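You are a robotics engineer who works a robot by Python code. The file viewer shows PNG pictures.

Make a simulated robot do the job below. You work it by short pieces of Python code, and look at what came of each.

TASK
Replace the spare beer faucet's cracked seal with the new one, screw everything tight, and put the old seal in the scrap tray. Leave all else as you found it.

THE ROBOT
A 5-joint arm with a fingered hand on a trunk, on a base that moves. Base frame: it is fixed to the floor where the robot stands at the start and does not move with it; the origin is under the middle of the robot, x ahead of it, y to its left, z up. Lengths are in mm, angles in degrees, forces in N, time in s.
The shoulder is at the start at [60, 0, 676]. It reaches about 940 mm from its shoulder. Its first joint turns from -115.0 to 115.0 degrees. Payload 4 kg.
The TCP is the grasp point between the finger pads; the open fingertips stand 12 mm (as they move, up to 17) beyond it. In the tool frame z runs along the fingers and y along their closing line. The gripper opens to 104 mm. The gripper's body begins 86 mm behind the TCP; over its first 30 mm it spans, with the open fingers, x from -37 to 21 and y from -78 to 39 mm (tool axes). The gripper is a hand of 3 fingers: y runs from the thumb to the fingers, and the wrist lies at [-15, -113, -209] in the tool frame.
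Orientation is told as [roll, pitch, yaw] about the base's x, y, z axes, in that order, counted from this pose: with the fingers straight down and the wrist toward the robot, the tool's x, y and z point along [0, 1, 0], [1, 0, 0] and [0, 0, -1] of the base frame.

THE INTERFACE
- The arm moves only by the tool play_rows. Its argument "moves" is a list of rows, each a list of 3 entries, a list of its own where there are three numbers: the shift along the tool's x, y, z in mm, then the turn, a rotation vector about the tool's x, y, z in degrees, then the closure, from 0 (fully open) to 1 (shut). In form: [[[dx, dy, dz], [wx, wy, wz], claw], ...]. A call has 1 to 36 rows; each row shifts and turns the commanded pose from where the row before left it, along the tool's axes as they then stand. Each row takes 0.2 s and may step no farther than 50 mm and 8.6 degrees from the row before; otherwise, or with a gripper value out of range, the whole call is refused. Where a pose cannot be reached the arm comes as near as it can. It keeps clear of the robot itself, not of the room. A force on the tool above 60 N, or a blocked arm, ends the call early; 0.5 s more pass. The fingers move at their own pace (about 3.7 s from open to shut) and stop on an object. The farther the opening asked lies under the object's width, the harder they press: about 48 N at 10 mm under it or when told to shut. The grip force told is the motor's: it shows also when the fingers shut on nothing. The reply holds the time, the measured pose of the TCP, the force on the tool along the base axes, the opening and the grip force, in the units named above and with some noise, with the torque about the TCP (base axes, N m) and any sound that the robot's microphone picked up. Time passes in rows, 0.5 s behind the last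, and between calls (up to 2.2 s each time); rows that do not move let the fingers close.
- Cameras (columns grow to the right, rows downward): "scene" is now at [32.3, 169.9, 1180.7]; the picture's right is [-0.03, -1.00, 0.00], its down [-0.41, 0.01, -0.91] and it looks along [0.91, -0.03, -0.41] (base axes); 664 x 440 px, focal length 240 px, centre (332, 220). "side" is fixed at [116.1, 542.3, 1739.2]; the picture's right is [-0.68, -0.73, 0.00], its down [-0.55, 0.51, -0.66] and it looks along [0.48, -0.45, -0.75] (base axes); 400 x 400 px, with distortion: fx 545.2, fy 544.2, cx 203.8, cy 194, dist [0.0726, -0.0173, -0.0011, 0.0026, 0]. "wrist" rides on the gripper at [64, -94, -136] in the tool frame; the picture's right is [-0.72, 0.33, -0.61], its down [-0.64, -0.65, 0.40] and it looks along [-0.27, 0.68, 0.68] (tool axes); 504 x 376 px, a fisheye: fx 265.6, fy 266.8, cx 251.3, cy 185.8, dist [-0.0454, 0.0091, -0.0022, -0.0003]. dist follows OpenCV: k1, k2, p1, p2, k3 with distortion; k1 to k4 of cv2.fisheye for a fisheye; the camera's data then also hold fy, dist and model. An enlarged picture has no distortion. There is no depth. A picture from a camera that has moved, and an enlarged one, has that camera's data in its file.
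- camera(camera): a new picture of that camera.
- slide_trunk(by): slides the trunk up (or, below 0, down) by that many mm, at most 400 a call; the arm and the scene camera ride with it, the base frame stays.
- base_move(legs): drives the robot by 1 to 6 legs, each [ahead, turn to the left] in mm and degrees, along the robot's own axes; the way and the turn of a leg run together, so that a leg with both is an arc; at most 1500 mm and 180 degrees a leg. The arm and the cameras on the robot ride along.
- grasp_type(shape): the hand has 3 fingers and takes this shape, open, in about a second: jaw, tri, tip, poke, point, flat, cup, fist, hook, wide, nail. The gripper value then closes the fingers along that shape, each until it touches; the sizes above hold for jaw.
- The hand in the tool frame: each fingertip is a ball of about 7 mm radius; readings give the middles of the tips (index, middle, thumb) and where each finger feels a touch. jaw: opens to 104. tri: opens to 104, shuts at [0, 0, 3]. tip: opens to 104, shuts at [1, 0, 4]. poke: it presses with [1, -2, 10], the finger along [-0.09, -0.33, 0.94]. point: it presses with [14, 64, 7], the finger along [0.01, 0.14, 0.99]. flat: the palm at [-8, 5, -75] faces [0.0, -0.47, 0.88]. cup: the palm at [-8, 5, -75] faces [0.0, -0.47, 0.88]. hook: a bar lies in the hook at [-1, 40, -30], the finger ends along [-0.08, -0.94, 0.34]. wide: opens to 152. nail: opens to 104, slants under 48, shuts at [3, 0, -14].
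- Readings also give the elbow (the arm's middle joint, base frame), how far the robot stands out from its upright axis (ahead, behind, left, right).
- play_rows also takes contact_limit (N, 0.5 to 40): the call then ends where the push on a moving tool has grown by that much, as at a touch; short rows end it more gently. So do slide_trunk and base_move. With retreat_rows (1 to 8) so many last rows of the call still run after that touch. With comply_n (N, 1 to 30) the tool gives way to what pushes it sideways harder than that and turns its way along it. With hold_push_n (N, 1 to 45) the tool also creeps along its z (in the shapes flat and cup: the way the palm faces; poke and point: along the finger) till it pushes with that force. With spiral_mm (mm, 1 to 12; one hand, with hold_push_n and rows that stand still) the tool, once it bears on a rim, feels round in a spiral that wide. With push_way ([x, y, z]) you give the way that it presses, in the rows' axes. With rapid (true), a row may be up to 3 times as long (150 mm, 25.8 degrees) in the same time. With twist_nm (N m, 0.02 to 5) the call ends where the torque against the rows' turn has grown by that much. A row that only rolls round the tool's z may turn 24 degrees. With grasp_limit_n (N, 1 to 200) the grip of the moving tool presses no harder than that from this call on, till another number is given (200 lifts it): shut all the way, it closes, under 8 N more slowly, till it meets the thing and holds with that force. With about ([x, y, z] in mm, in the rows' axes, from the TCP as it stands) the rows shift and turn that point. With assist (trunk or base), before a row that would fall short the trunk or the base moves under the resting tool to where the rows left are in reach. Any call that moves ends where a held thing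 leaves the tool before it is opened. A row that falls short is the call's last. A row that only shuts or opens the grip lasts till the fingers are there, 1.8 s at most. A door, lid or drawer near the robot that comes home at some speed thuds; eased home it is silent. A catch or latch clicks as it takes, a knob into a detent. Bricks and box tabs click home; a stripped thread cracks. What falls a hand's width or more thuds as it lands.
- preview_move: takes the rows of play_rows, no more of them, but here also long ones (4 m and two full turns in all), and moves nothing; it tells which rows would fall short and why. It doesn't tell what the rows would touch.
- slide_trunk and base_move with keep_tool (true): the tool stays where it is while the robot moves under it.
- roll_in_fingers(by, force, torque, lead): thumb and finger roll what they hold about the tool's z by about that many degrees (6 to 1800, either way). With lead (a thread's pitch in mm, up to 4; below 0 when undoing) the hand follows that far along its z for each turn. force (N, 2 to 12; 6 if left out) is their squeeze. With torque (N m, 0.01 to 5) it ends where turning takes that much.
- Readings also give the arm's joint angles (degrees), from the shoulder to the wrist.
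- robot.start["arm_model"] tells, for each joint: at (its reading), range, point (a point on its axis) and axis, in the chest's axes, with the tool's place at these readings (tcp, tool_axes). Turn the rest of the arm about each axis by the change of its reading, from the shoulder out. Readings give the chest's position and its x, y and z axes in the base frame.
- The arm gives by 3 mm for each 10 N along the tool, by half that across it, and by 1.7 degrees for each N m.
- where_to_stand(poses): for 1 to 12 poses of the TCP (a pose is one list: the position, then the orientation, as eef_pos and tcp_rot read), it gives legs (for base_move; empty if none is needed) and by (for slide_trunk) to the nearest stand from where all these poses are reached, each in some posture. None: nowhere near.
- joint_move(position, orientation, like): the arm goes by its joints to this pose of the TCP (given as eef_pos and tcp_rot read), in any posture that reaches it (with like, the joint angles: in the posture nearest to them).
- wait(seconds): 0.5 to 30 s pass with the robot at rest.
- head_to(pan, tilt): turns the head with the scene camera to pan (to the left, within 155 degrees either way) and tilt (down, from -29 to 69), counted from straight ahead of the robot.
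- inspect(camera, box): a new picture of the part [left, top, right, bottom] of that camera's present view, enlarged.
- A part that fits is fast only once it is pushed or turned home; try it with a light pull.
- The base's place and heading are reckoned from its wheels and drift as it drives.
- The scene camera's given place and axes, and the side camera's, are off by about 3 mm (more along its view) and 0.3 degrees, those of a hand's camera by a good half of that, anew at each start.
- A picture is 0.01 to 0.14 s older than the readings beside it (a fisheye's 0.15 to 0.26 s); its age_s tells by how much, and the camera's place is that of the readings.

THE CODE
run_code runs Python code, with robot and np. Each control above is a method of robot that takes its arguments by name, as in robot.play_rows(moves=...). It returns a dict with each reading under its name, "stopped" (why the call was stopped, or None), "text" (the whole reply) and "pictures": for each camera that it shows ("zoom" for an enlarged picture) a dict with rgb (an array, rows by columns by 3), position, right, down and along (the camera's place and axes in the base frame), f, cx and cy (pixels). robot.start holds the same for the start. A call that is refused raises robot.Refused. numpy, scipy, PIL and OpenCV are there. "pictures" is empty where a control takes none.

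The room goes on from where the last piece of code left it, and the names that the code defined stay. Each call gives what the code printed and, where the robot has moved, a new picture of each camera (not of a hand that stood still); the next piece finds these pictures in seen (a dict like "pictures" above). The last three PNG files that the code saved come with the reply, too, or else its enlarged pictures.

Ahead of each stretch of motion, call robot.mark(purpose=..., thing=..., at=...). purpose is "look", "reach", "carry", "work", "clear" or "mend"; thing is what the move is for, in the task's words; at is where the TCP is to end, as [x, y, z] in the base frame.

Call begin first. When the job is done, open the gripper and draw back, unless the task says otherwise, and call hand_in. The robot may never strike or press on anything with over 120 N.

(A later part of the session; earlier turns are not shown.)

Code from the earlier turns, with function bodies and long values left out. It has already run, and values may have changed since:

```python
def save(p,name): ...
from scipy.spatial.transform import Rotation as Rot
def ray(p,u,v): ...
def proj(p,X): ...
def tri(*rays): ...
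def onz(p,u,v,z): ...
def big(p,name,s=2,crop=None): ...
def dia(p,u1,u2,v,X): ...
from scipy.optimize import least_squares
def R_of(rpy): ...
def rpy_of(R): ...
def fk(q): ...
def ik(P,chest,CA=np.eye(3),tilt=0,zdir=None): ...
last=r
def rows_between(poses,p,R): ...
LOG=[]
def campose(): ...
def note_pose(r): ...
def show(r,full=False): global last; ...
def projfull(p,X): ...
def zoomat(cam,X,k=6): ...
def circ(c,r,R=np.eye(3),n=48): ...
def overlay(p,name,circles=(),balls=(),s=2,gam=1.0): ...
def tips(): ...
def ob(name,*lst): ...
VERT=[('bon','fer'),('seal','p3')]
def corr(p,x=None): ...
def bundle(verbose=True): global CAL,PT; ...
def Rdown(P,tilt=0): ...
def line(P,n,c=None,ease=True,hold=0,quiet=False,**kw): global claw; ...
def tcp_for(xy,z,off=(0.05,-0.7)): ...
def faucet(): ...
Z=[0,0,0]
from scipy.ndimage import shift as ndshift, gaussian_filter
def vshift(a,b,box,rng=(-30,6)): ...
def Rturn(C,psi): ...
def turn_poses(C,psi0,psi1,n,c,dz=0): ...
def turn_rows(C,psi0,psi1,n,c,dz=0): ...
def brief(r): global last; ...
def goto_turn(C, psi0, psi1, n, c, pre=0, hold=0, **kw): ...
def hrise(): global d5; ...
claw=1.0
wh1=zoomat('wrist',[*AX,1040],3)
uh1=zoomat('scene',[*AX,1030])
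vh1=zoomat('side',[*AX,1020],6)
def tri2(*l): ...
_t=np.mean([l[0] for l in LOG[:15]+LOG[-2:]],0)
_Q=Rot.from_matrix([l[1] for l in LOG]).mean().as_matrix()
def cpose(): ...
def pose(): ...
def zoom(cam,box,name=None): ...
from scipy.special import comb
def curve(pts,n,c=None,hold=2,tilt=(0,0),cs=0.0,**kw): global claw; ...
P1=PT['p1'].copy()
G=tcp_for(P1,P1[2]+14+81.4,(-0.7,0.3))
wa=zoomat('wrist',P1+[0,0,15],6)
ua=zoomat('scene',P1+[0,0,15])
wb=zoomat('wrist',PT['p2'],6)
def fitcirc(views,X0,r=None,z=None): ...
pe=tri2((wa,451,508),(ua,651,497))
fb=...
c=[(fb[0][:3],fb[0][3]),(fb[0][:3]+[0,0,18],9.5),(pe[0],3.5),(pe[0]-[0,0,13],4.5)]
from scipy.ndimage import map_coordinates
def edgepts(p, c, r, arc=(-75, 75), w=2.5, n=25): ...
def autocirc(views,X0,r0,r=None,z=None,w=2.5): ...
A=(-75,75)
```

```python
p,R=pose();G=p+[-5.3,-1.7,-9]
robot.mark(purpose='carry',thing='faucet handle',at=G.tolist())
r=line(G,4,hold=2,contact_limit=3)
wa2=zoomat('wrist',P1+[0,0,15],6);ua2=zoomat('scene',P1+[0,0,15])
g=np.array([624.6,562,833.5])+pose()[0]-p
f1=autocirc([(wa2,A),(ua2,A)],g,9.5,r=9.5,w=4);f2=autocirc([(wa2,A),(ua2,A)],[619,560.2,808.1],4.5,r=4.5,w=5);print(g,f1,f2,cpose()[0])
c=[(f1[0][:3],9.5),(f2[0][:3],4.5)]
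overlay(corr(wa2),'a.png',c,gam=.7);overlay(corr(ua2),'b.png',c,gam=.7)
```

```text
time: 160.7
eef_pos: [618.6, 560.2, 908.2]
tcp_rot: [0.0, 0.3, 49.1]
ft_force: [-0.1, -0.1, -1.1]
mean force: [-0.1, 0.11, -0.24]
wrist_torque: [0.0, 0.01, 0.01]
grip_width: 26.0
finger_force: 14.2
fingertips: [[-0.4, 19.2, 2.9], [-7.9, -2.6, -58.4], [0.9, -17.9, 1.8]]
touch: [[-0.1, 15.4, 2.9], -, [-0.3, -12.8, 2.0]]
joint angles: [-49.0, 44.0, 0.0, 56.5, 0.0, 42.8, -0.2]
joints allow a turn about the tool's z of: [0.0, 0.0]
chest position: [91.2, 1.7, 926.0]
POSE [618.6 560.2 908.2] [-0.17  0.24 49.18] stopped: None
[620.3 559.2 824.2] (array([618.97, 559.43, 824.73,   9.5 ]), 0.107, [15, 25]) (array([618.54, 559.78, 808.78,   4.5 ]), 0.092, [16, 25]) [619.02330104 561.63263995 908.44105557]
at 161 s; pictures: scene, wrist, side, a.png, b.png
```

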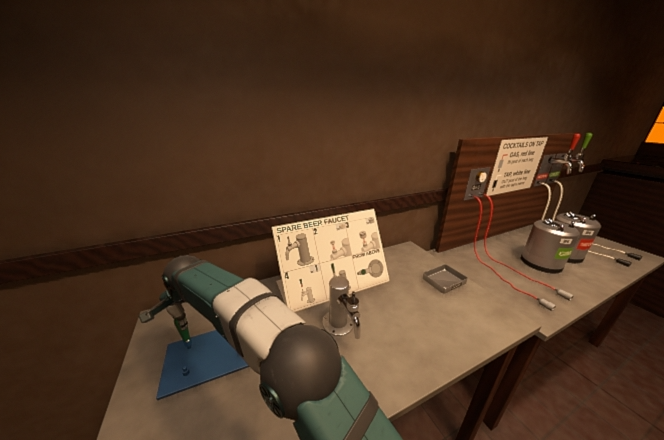

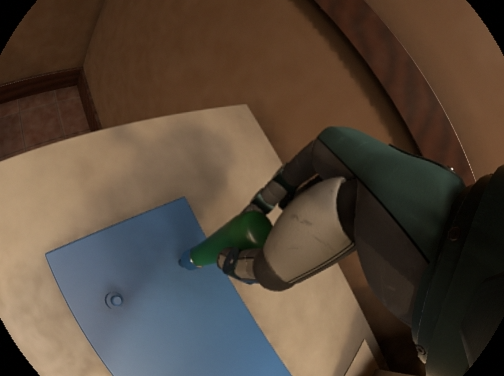

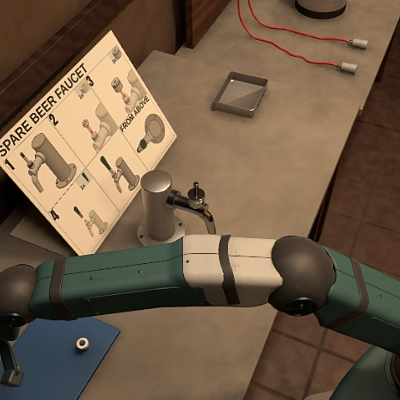

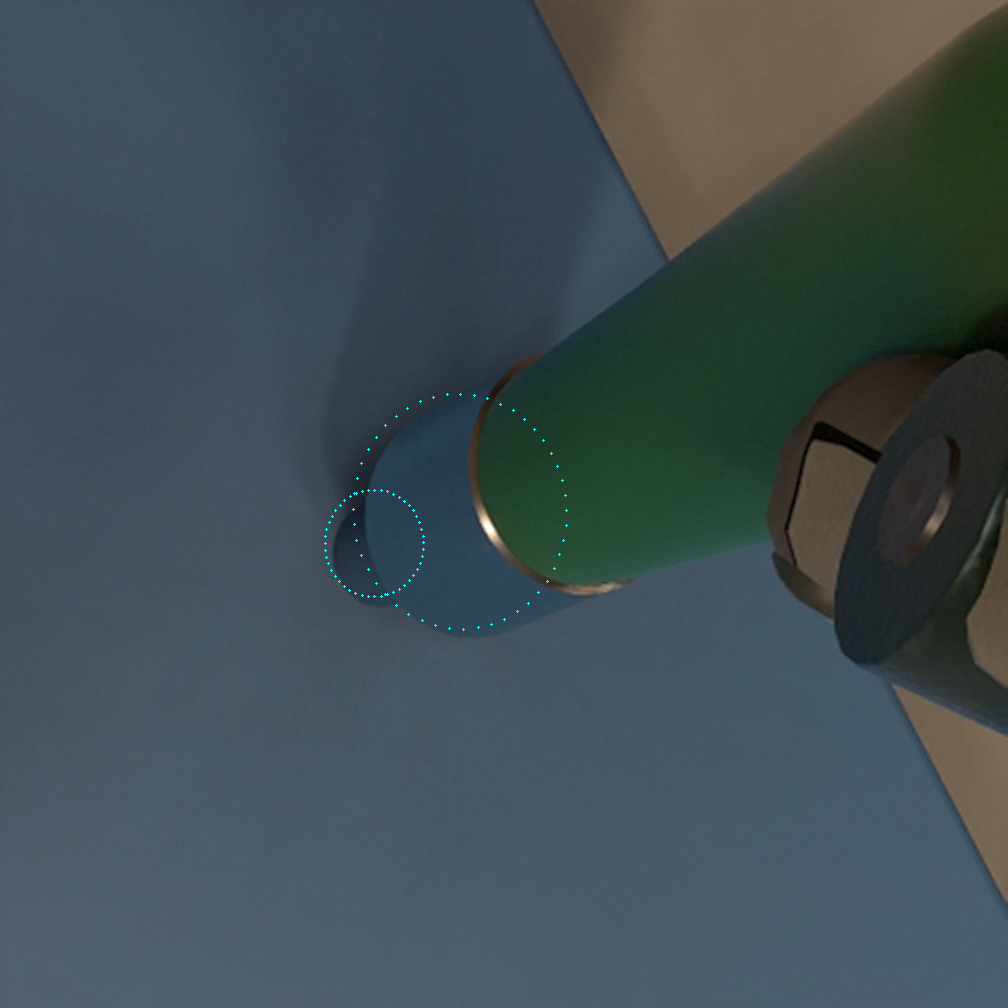

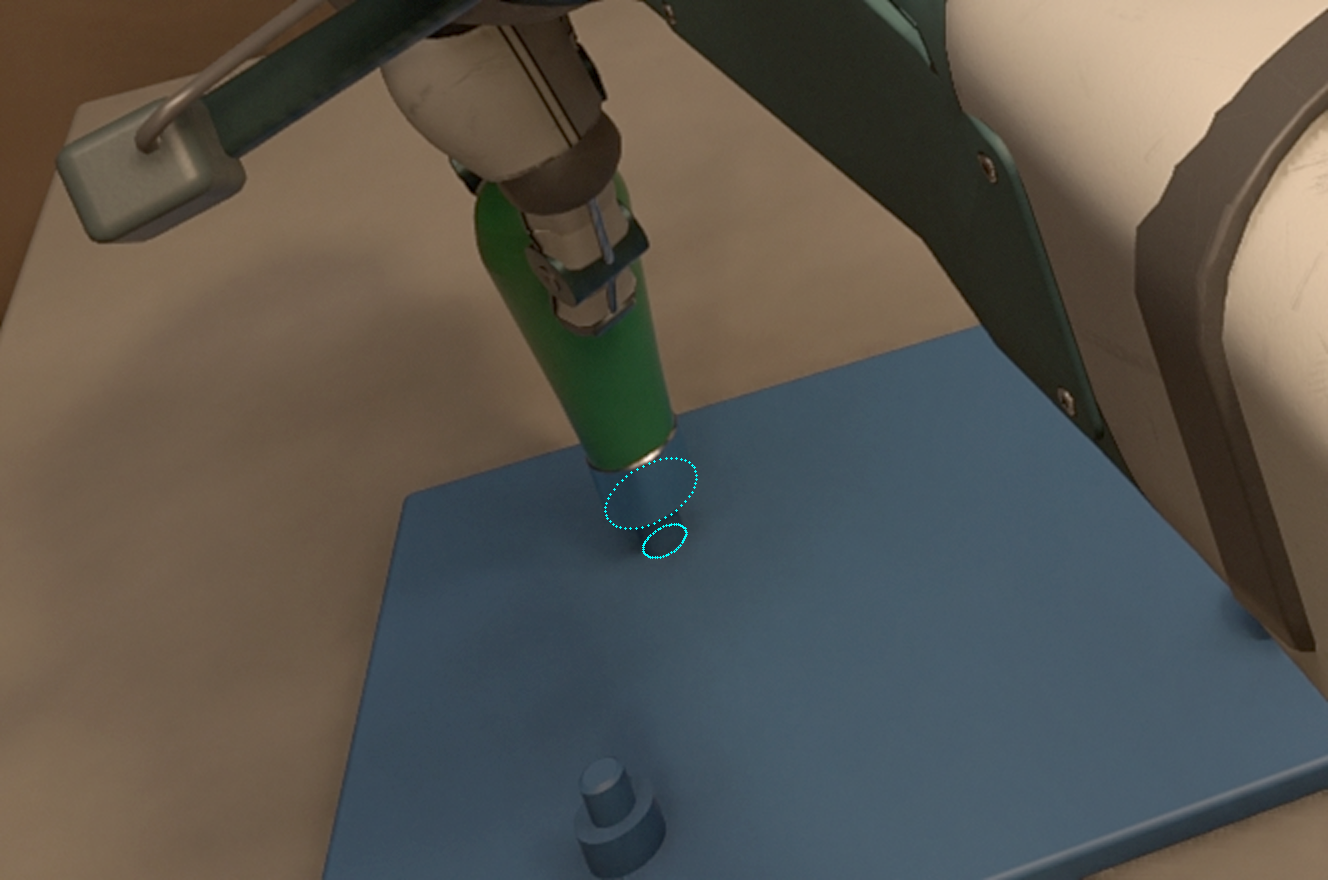

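```python
def pose():
    cp,R=cpose();return (np.array(last['eef_pos'],float)+cp)/2,R
def zoom(cam,box,name=None):
    z=robot.inspect(camera=cam,box=box)['pictures']['zoom'];z['g']=cam;cp,z['Rt']=cpose();z['pt']=(np.array(last['eef_pos'],float)+cp)/2
    if cam=='wrist': z['raw']=np.array(z['position']);z['position']=z['raw']+z['pt']-cp
    if name: save(z,name)
    return z
def shift(d,n,c=None,hold=2,**kw):
    global claw
    R=pose()[1];c=claw if c is None else c;v=[float(x) for x in R.T@np.array(d,float)/n]
    r=robot.play_rows(moves=[[v,Z,c]]*n+[[Z,Z,c]]*hold,**kw);claw=c;show(r);return r
robot.mark(purpose='carry',thing='faucet handle',at=[618.8,560.8,890.5])
r=shift([0,0,-20],12,contact_limit=3)
ua3=zoomat('scene',P1+[0,0,25]);overlay(corr(ua3),'b.png',[([619,560.2,808.3],9.5)],gam=.7)
```

```text
time: 163.5
eef_pos: [618.1, 560.1, 892.4]
tcp_rot: [0.0, 0.3, 49.1]
ft_force: [-0.2, -0.8, 1.8]
wrist_torque: [0.04, -0.01, 0.01]
grip_width: 24.2
finger_force: 14.4
fingertips: [[-0.4, 19.2, 2.9], [-8.2, -2.2, -59.8], [-1.2, -19.7, 3.3]]
touch: [[-0.2, 14.9, 3.8], -, [-1.3, -12.9, 2.8]]
joint angles: [-49.0, 44.2, 0.0, 58.4, 0.0, 40.6, -0.2]
joints allow a turn about the tool's z of: [0.0, 0.0]
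chest position: [91.1, 1.5, 926.0]
stopped in row 12: the force on the tool changed by as much as was asked; the commanded pose now lies on the row's line, as far along as the tool got
POSE [618.2 560.9 893. ] [-0.22  0.24 49.25] stopped: stopped in row 12: the force on the tool changed by as much as was asked; the commanded pose now lies on the row's line, as far along as the tool got
at 164 s; pictures: scene, wrist, side, b.png
```

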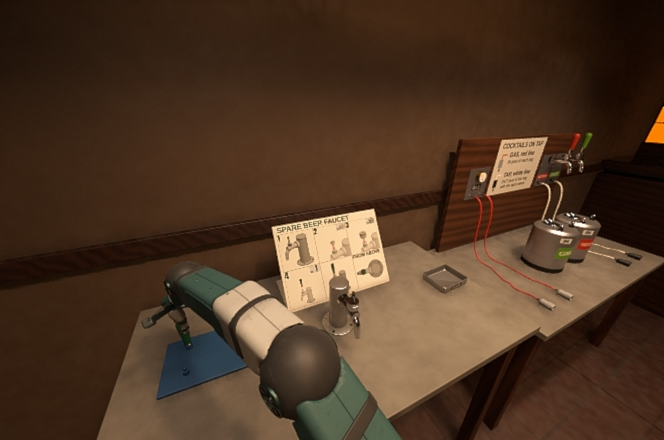

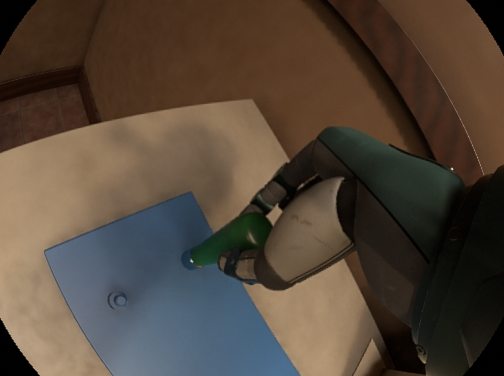

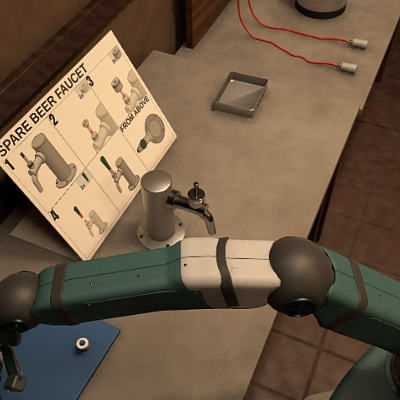

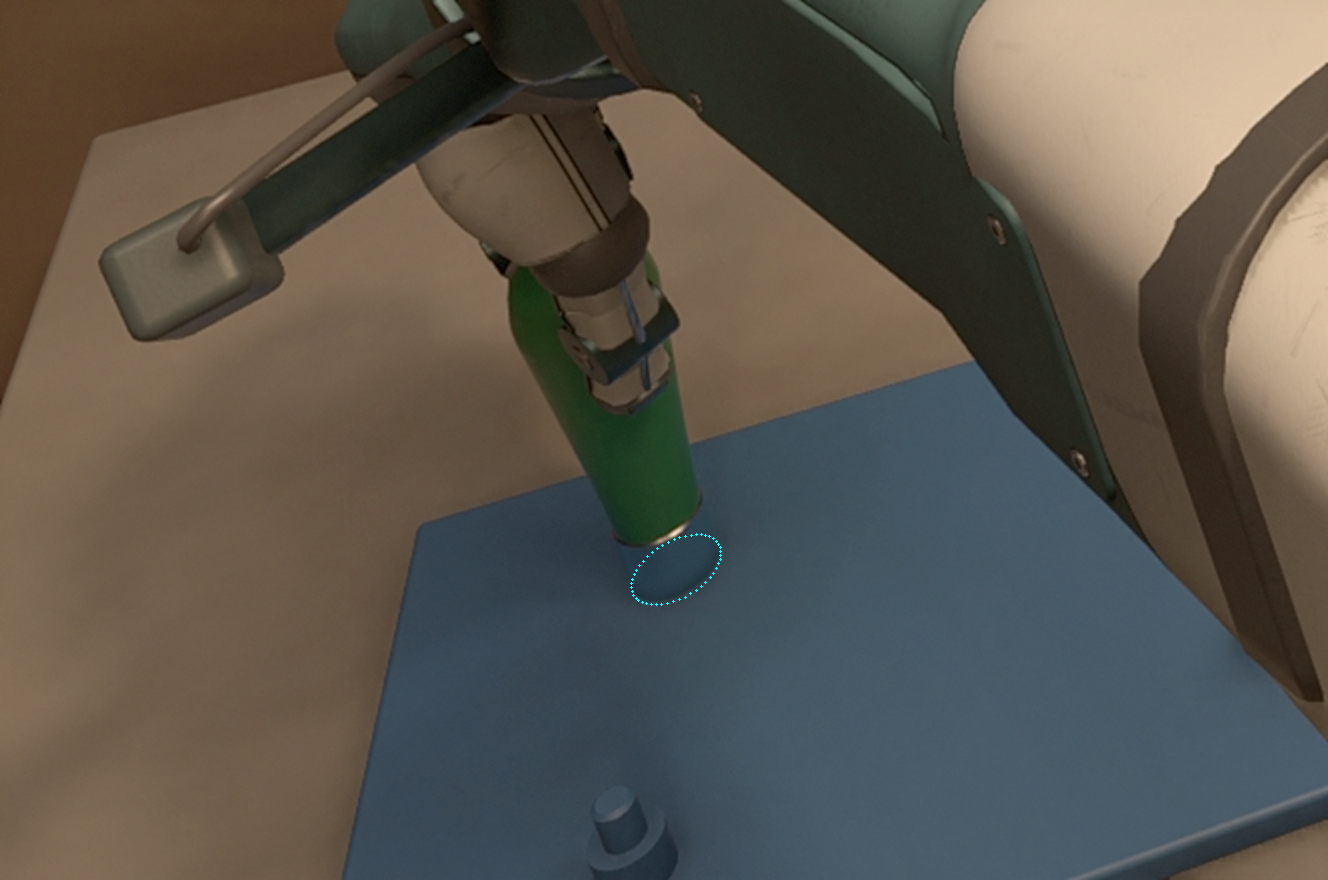

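```python
HPEG=pose()[0].copy()
robot.mark(purpose='clear',thing='faucet handle',at=(HPEG+[0,0,45]).tolist())
r=robot.play_rows(moves=[[Z,Z,0.56]]);claw=0.56;show(r)
AX=np.array([628.6,92.9])
G=tcp_for(AX,1012,(0,-0.5))
robot.mark(purpose='reach',thing='bonnet nut',at=G.tolist())
p=pose()[0]
r=curve([p+[0,0,110],p+[0,0,170],[625,250,1090],[G[0],G[1],1070],G],20)
def bonnet(): return [([*AX,965],16.3),([*AX,943],16.8),([*AX,996],3.3)]
wb1=zoomat('wrist',[*AX,985],3);overlay(corr(wb1),'a.png',bonnet(),tips(),gam=.7)
ub1=zoomat('scene',[*AX,985]);overlay(corr(ub1),'b.png',bonnet(),tips(),gam=.7)
vb1=zoomat('side',[*AX,995],5);overlay(corr(vb1),'c.png',bonnet(),tips(),gam=.7)
```

```text
time: 164.8
eef_pos: [618.3, 560.1, 891.9]
tcp_rot: [0.0, 0.3, 49.1]
ft_force: [-0.2, 0.0, 1.1]
mean force: [-0.05, -0.19, 0.73]
wrist_torque: [0.02, 0.0, -0.03]
grip_width: 46.8
finger_force: 0.0
fingertips: [[0.0, 30.4, 3.0], [-9.0, -4.4, -48.2], [-0.5, -31.4, 3.6]]
joint angles: [-49.0, 44.2, 0.0, 58.4, 0.0, 40.5, -0.2]
joints allow a turn about the tool's z of: [0.0, 0.0]
chest position: [91.1, 1.6, 926.0]
POSE [618.4 560.9 892.5] [-0.22  0.24 49.25] stopped: None
time: 169.3
eef_pos: [626.4, 93.4, 1010.8]
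tcp_rot: [0.2, -0.1, 9.2]
ft_force: [-0.1, 0.5, -0.1]
mean force: [0.09, -0.42, 0.02]
wrist_torque: [-0.02, -0.02, 0.0]
grip_width: 47.3
finger_force: 0.0
fingertips: [[0.0, 30.4, 3.0], [-9.2, -4.4, -46.6], [-0.5, -31.4, 3.6]]
joint angles: [-9.4, -3.3, 0.0, 106.8, 0.0, 39.4, 0.3]
joints allow a turn about the tool's z of: [0.0, 0.0]
chest position: [91.1, 1.5, 926.0]
POSE [ 626.6   93.9 1011.2] [ 0.11 -0.12  9.14] stopped: None
at 169 s; pictures: scene, wrist, side, a.png, b.png, c.png
```

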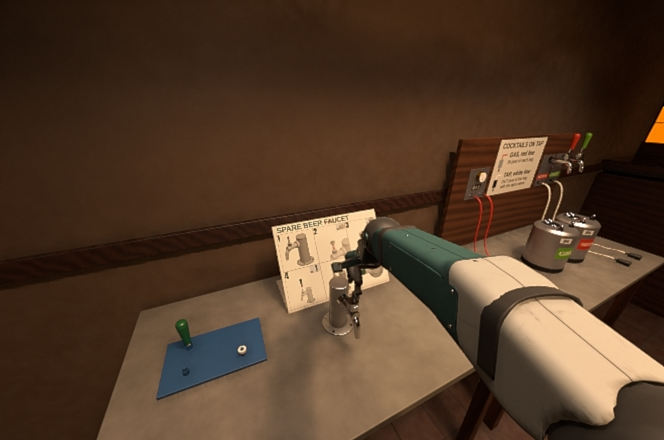

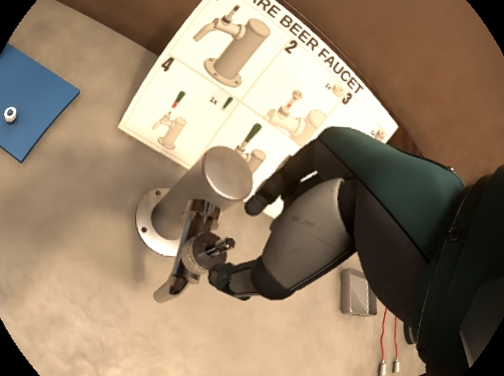

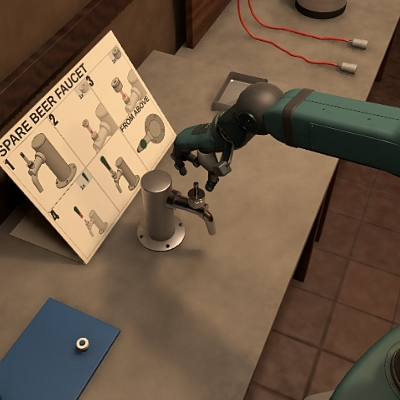

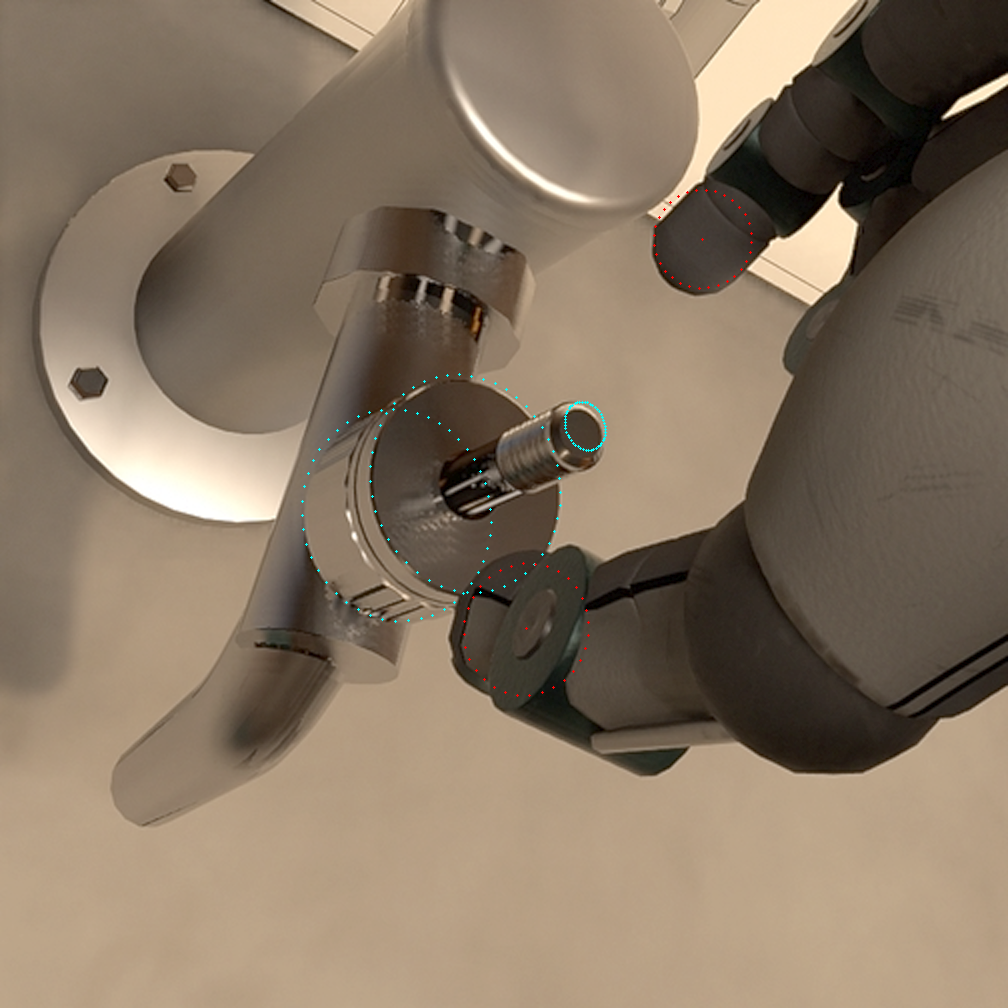

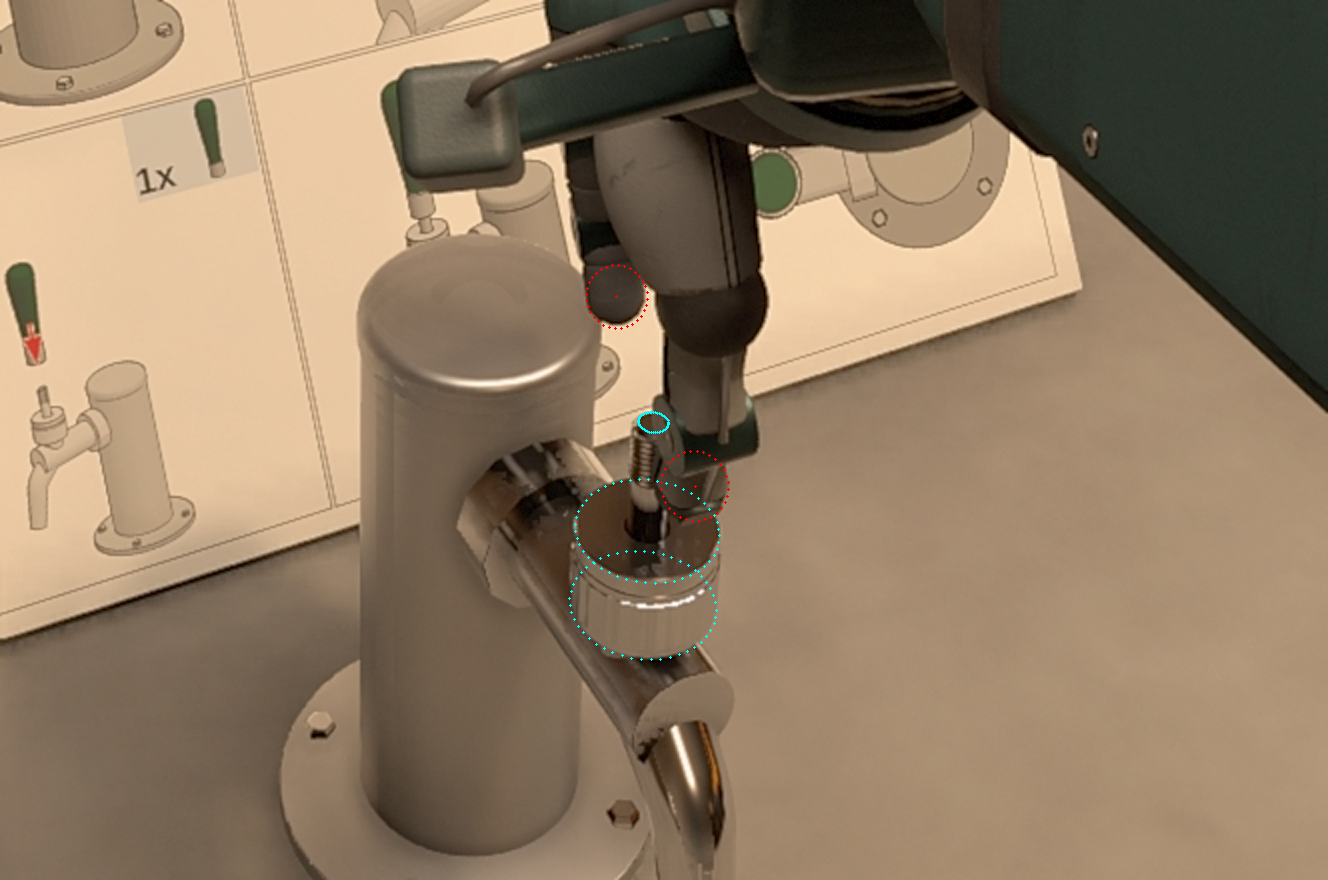

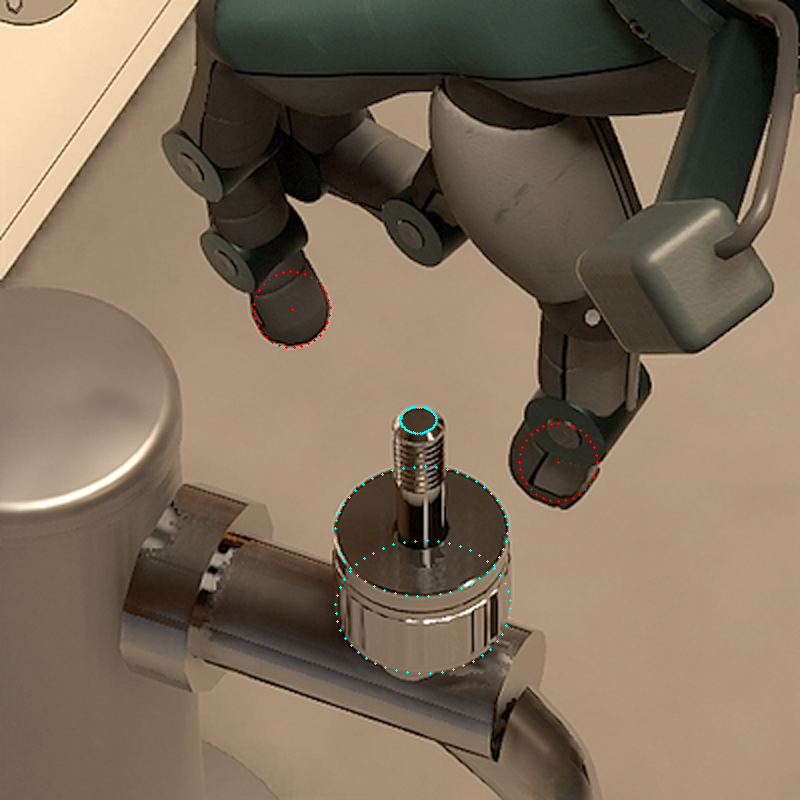

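```python
p,R=pose()
for nm,a,b in [('mid DIP',(413,235),(815,330)),('idx DIP',(226,262),(738,132)),('idx PIP',(191,163),(847,20))]:
    X,e=tri2((vb1,*a),(wb1,*b));print(nm,(R.T@(X-p)).round(1),e)
BB=[163,165,230,232]
db0=zoom('side',BB);big(db0,'a.png')
wm=zoomat('wrist',p+R@np.array([-8,10,-35]),4);overlay(corr(wm),'b.png',[(p+R@np.array([0,-.5,-38]),4.5)],[(p+R@np.array(last['fingertips'][1]),7)],gam=.6)
vm=zoomat('side',p+R@np.array([-8,10,-35]),6);overlay(corr(vm),'c.png',[(p+R@np.array([0,-.5,-38]),4.5)],[(p+R@np.array(last['fingertips'][1]),7)],gam=.6)
```

```text
mid DIP [ -6.4   6.6 -25.1] [1.0, 1.0]
idx DIP [ 6.7 40.2 -8.5] [0.4, 0.4]
idx PIP [  9.4  45.1 -32.3] [0.9, 0.9]
at 169 s; pictures: a.png, b.png, c.png
```

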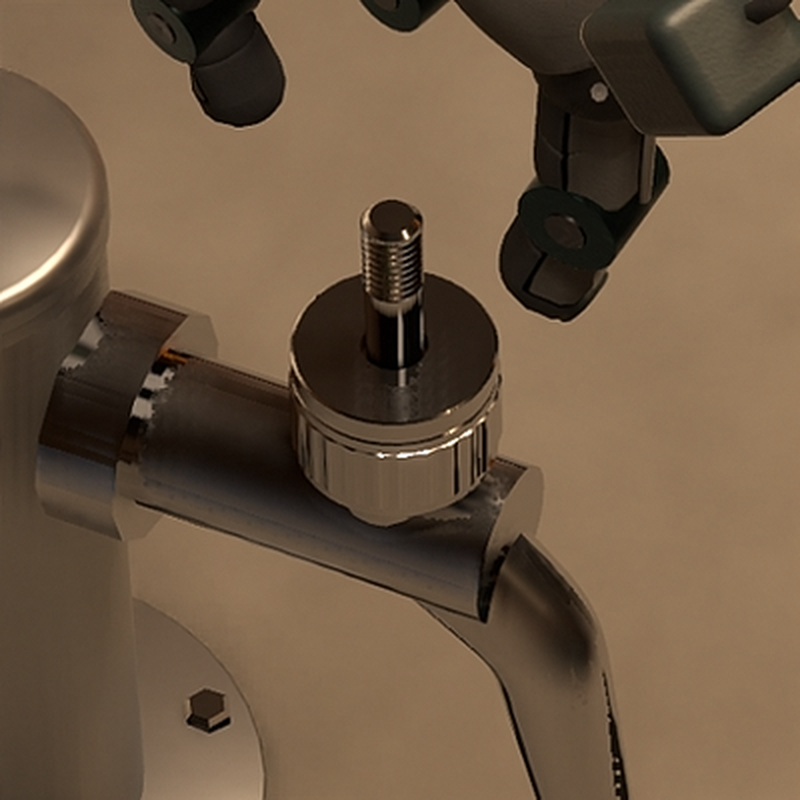

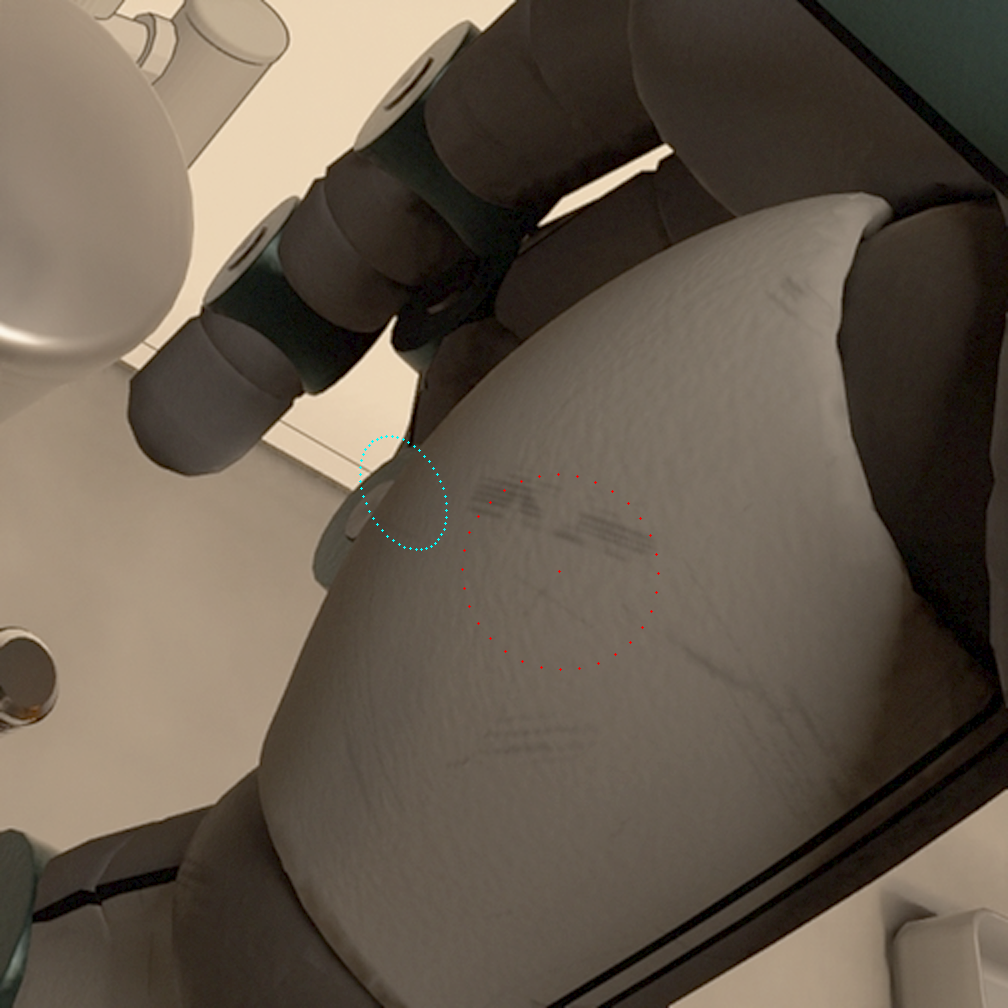

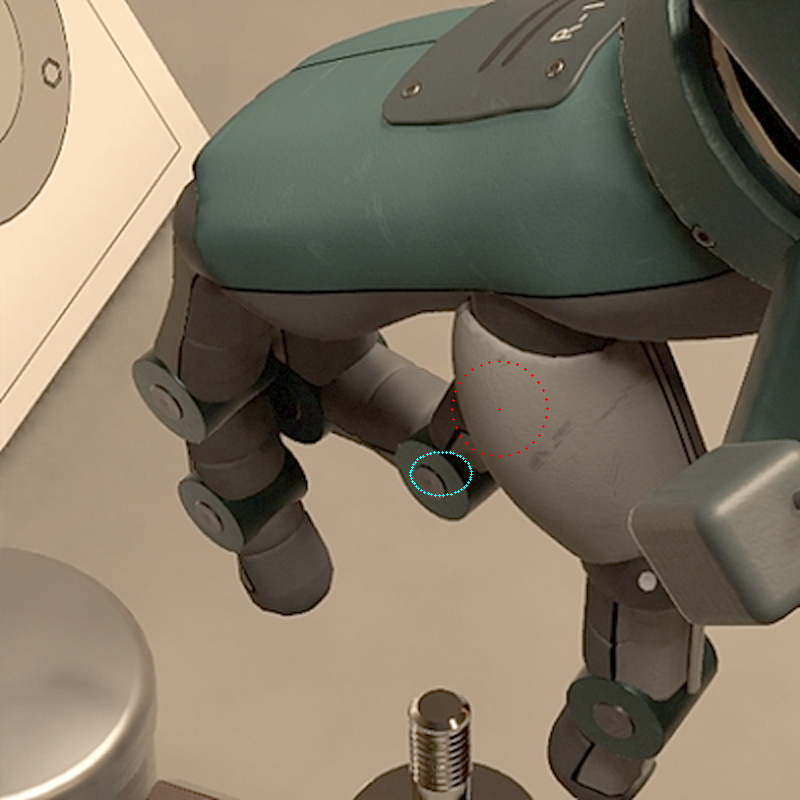

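```python
PC=np.array([0,-0.4,3.2])
CB=np.array([*AX,957.])
Rg=Rturn(CB,-35)
robot.mark(purpose='reach',thing='bonnet nut',at=(CB-Rg@PC).tolist())
r=goto_turn(CB,0,-35,12,0.56,hold=2,contact_limit=5);print(r['fingertips'])
wb1=zoomat('wrist',[*AX,965],3);overlay(corr(wb1),'a.png',bonnet(),tips(),gam=.7)
ub1=zoomat('scene',[*AX,975]);overlay(corr(ub1),'b.png',bonnet(),tips(),gam=.7)
vb1=zoomat('side',[*AX,975],6);overlay(corr(vb1),'c.png',bonnet(),tips(),gam=.7)
```

```text
t 172.5 pinch [628.8  90.9 957.5] rpy [ 28.8   0.1 -26.2] F [-0.22, -0.29, -0.19] T [-0.01, -0.03, 0.01] w 47.3 0.0 None None 
[[0.0, 30.4, 3.0], [-9.2, -4.4, -46.6], [-0.5, -31.4, 3.6]]
at 173 s; pictures: scene, wrist, side, a.png, b.png, c.png
```

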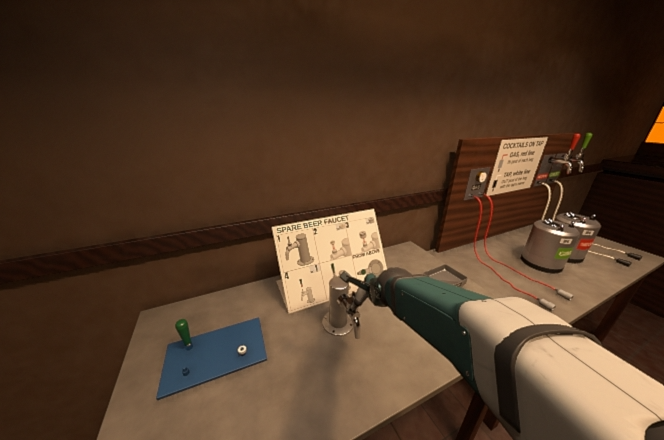

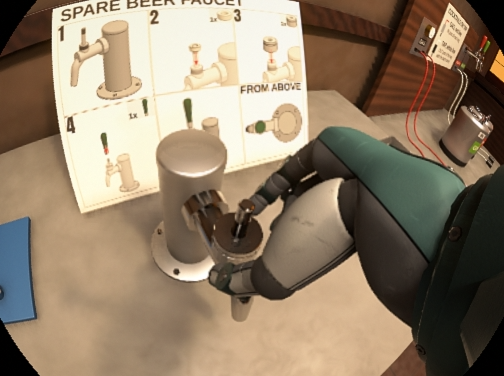

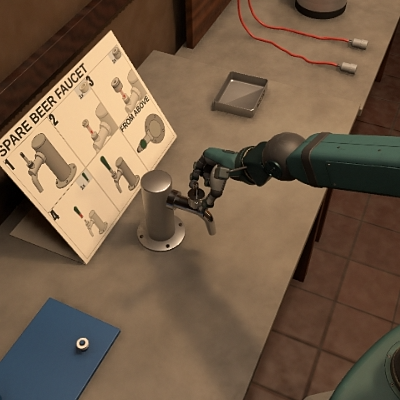

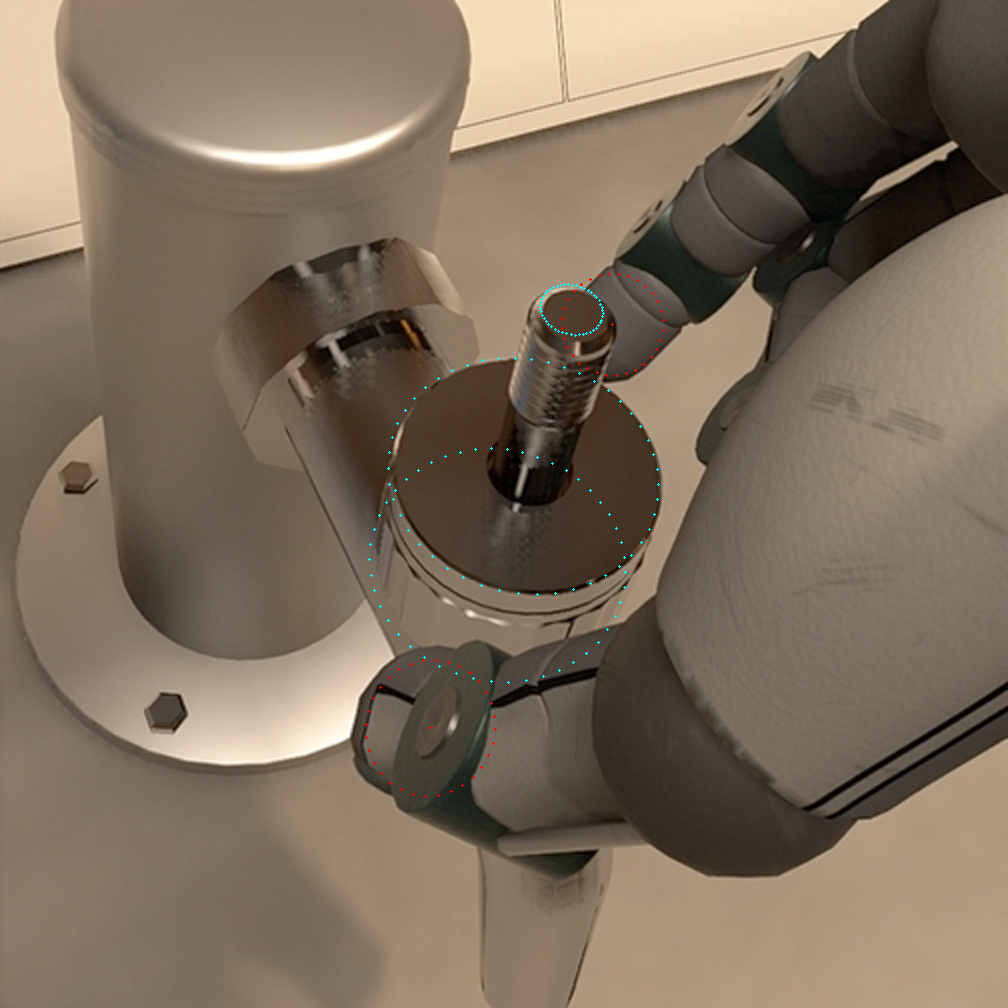

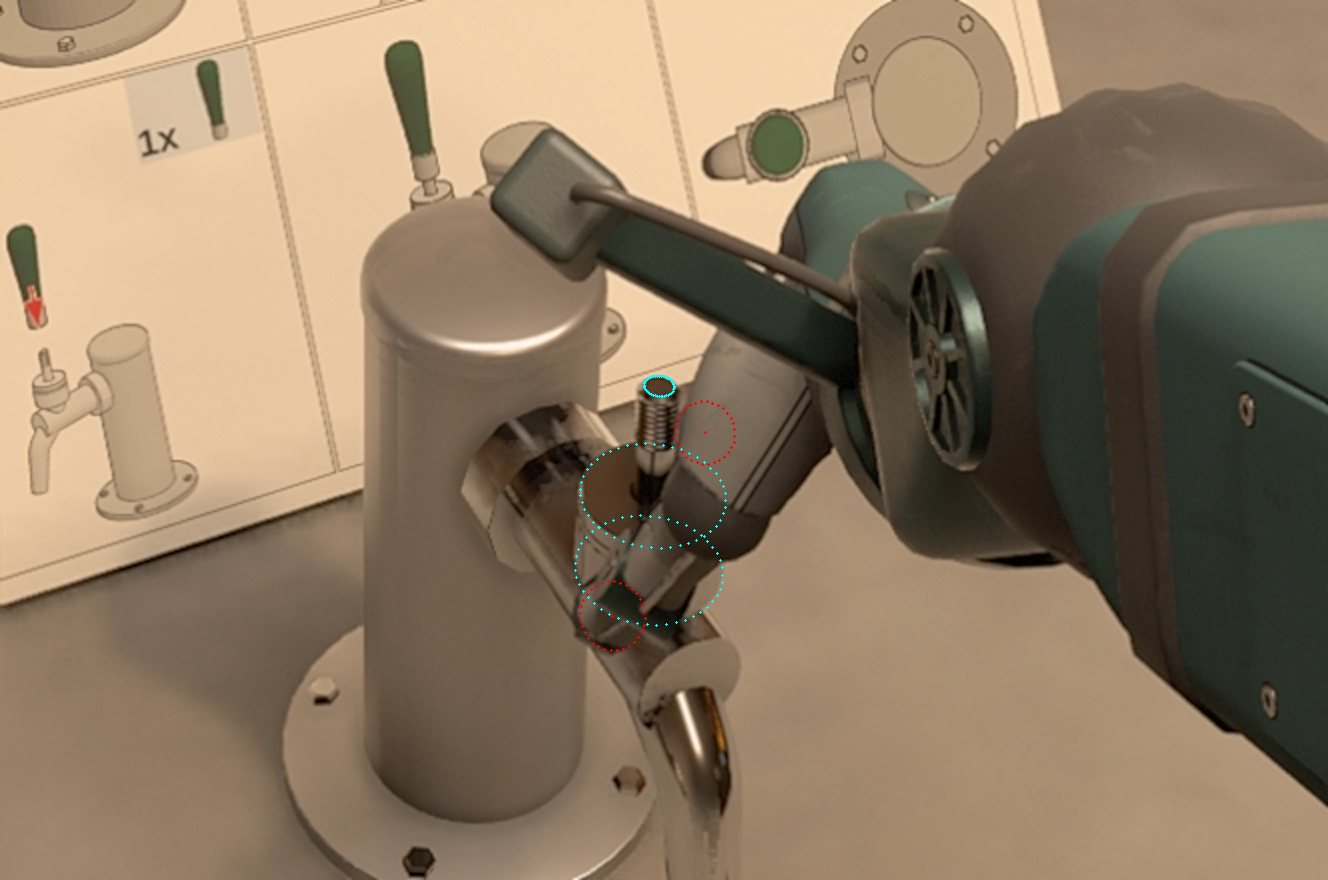

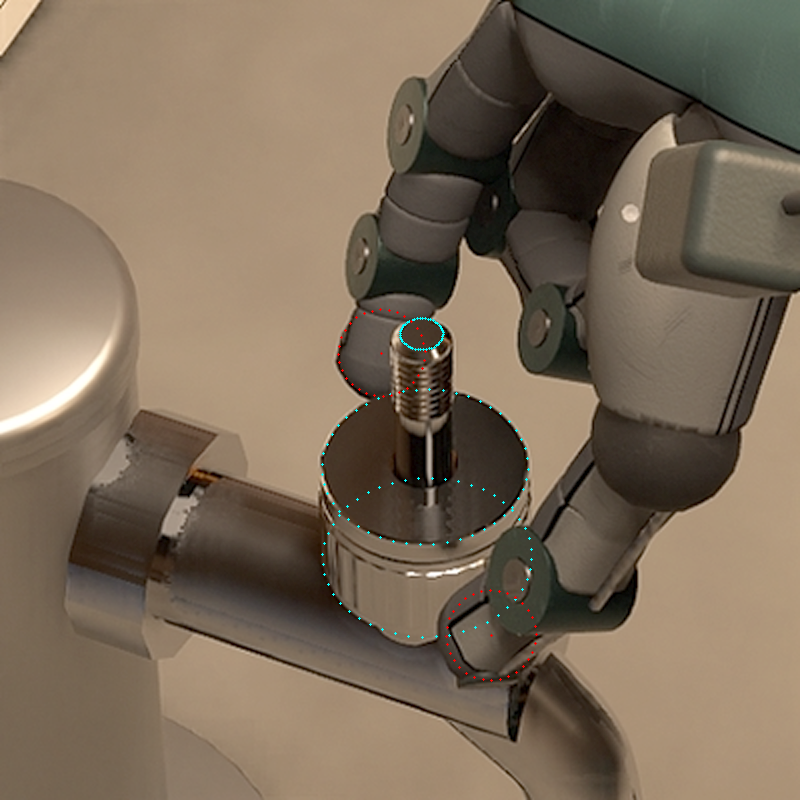

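```python
robot.mark(purpose='reach',thing='bonnet nut',at=(CB-Rg@PC).tolist())
r=shift([-0.2,2.5,-1.5],1,c=1.0,hold=4,grasp_limit_n=35)
p,R=pose();C=p+R@PC;print(C)
robot.mark(purpose='work',thing='bonnet nut',at=[*AX,959.5])
psi=-35
for a in (-25,-15,-4):
    r=robot.play_rows(moves=turn_rows(C,psi,a,4,1.0),twist_nm=1.2);brief(r);psi=a
    if r['stopped'] or np.linalg.norm(r['ft_force'])>20: break
print(r['fingertips'])
db=zoom('side',BB);big(db,'a.png')
def brise(db):
    a=vshift(db0,db,(172,200,190,214),(-20,5));print('bonnet rise',round(-a[0]/2.1,2),a[1]);return -a[0]/2.1
brise(db)
```

```text
time: 174.0
eef_pos: [627.4, 93.1, 959.1]
tcp_rot: [28.9, 0.1, -26.0]
ft_force: [0.3, 1.3, -0.1]
mean force: [-0.06, 0.3, 0.21]
wrist_torque: [-0.03, -0.04, 0.04]
grip_width: 29.5
finger_force: 35.2
fingertips: [[0.1, 21.2, 2.4], [-8.7, -3.8, -48.8], [0.8, -19.5, 2.3]]
touch: [[0.2, 17.1, 2.9], -, [0.0, -15.2, 1.3]]
joint angles: [-6.8, -6.9, 0.0, 124.8, 0.0, 16.6, 42.8]
joints allow a turn about the tool's z of: [0.0, 0.0]
chest position: [91.2, 1.7, 926.0]
POSE [627.6  92.6 958.8] [ 28.87   0.13 -26.02] stopped: None
[627.93089186  94.17769593 955.96819203]
t 175.2 pinch [627.9  93.7 956.7] rpy [ 19.    0.3 -16. ] F [-2.6, -1.5, 1.1] T [0.05, 0.01, 0.0] w 25.5 34.8 [[1.3, 17.1, 3.5], None, [1.3, -15.3, 2.7]] None 
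t 176.2 pinch [627.5  93.3 955.6] rpy [11.  -0.  -6.2] F [-4.0, -2.9, 0.7] T [0.04, 0.0, -0.05] w 25.5 35.2 [[1.6, 16.4, 2.9], None, [0.6, -14.9, 2.9]] None 
t 177.4 pinch [628.1  92.9 956. ] rpy [ 3.1 -0.2  4.9] F [-1.7, -2.5, -0.5] T [0.03, 0.0, 0.0] w 25.2 35.4 [[1.1, 17.5, 3.4], None, [0.0, -15.1, 2.3]] None 
[[1.0, 20.2, 3.2], [-9.3, -1.9, -57.6], [0.3, -18.5, 3.0]]
bonnet rise 0.27 0.975
at 177 s; pictures: scene, wrist, side, a.png
```

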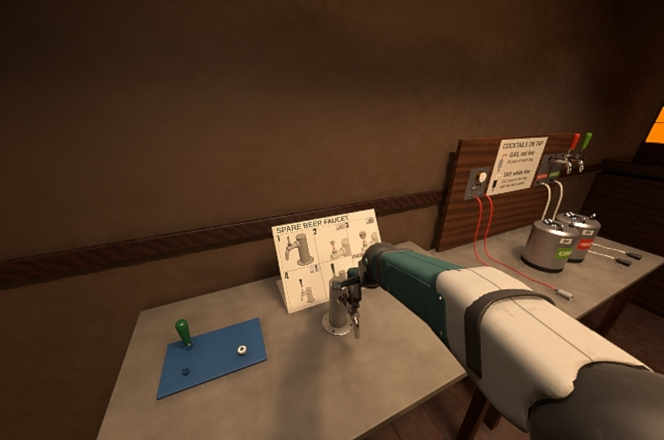

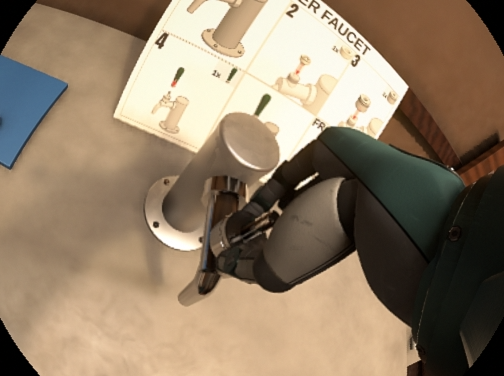

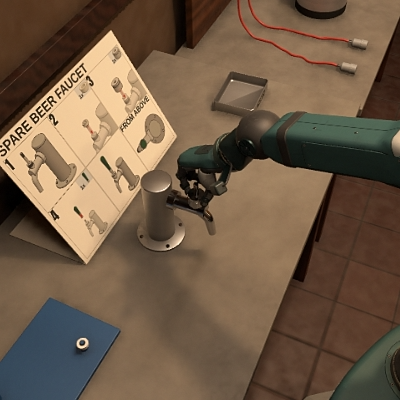

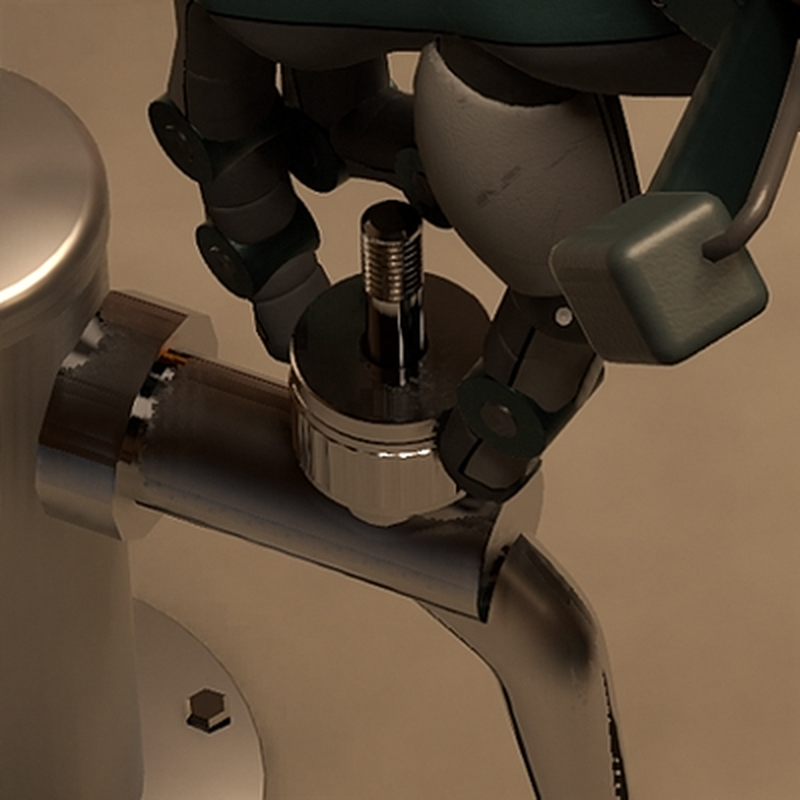

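```python
robot.mark(purpose='work',thing='bonnet nut',at=[*AX,959.5])
r=robot.roll_in_fingers(by=-280,force=9);show(r)
db=zoom('side',BB);big(db,'a.png');hb=brise(db)
```

```text
time: 195.9
eef_pos: [629.3, 95.1, 963.1]
tcp_rot: [3.2, 0.0, 4.9]
ft_force: [0.5, -4.1, 8.5]
wrist_torque: [0.07, 0.0, -0.03]
grip_width: 35.7
finger_force: 0.0
fingertips: [[1.0, 25.1, 3.7], [-9.7, -2.6, -55.7], [0.4, -24.5, 2.9]]
touch: [-, [-5.6, 0.4, -31.4], -]
joint angles: [-9.1, -1.5, 0.0, 113.0, 0.0, 31.4, 5.3]
chest position: [90.9, 1.1, 926.0]
fingers rolled: -280.0
strokes: 9
POSE [628.9  95.2 963.4] [3.11 0.03 4.96] stopped: None
bonnet rise 1.77 0.975
at 196 s; pictures: scene, wrist, side, a.png
```

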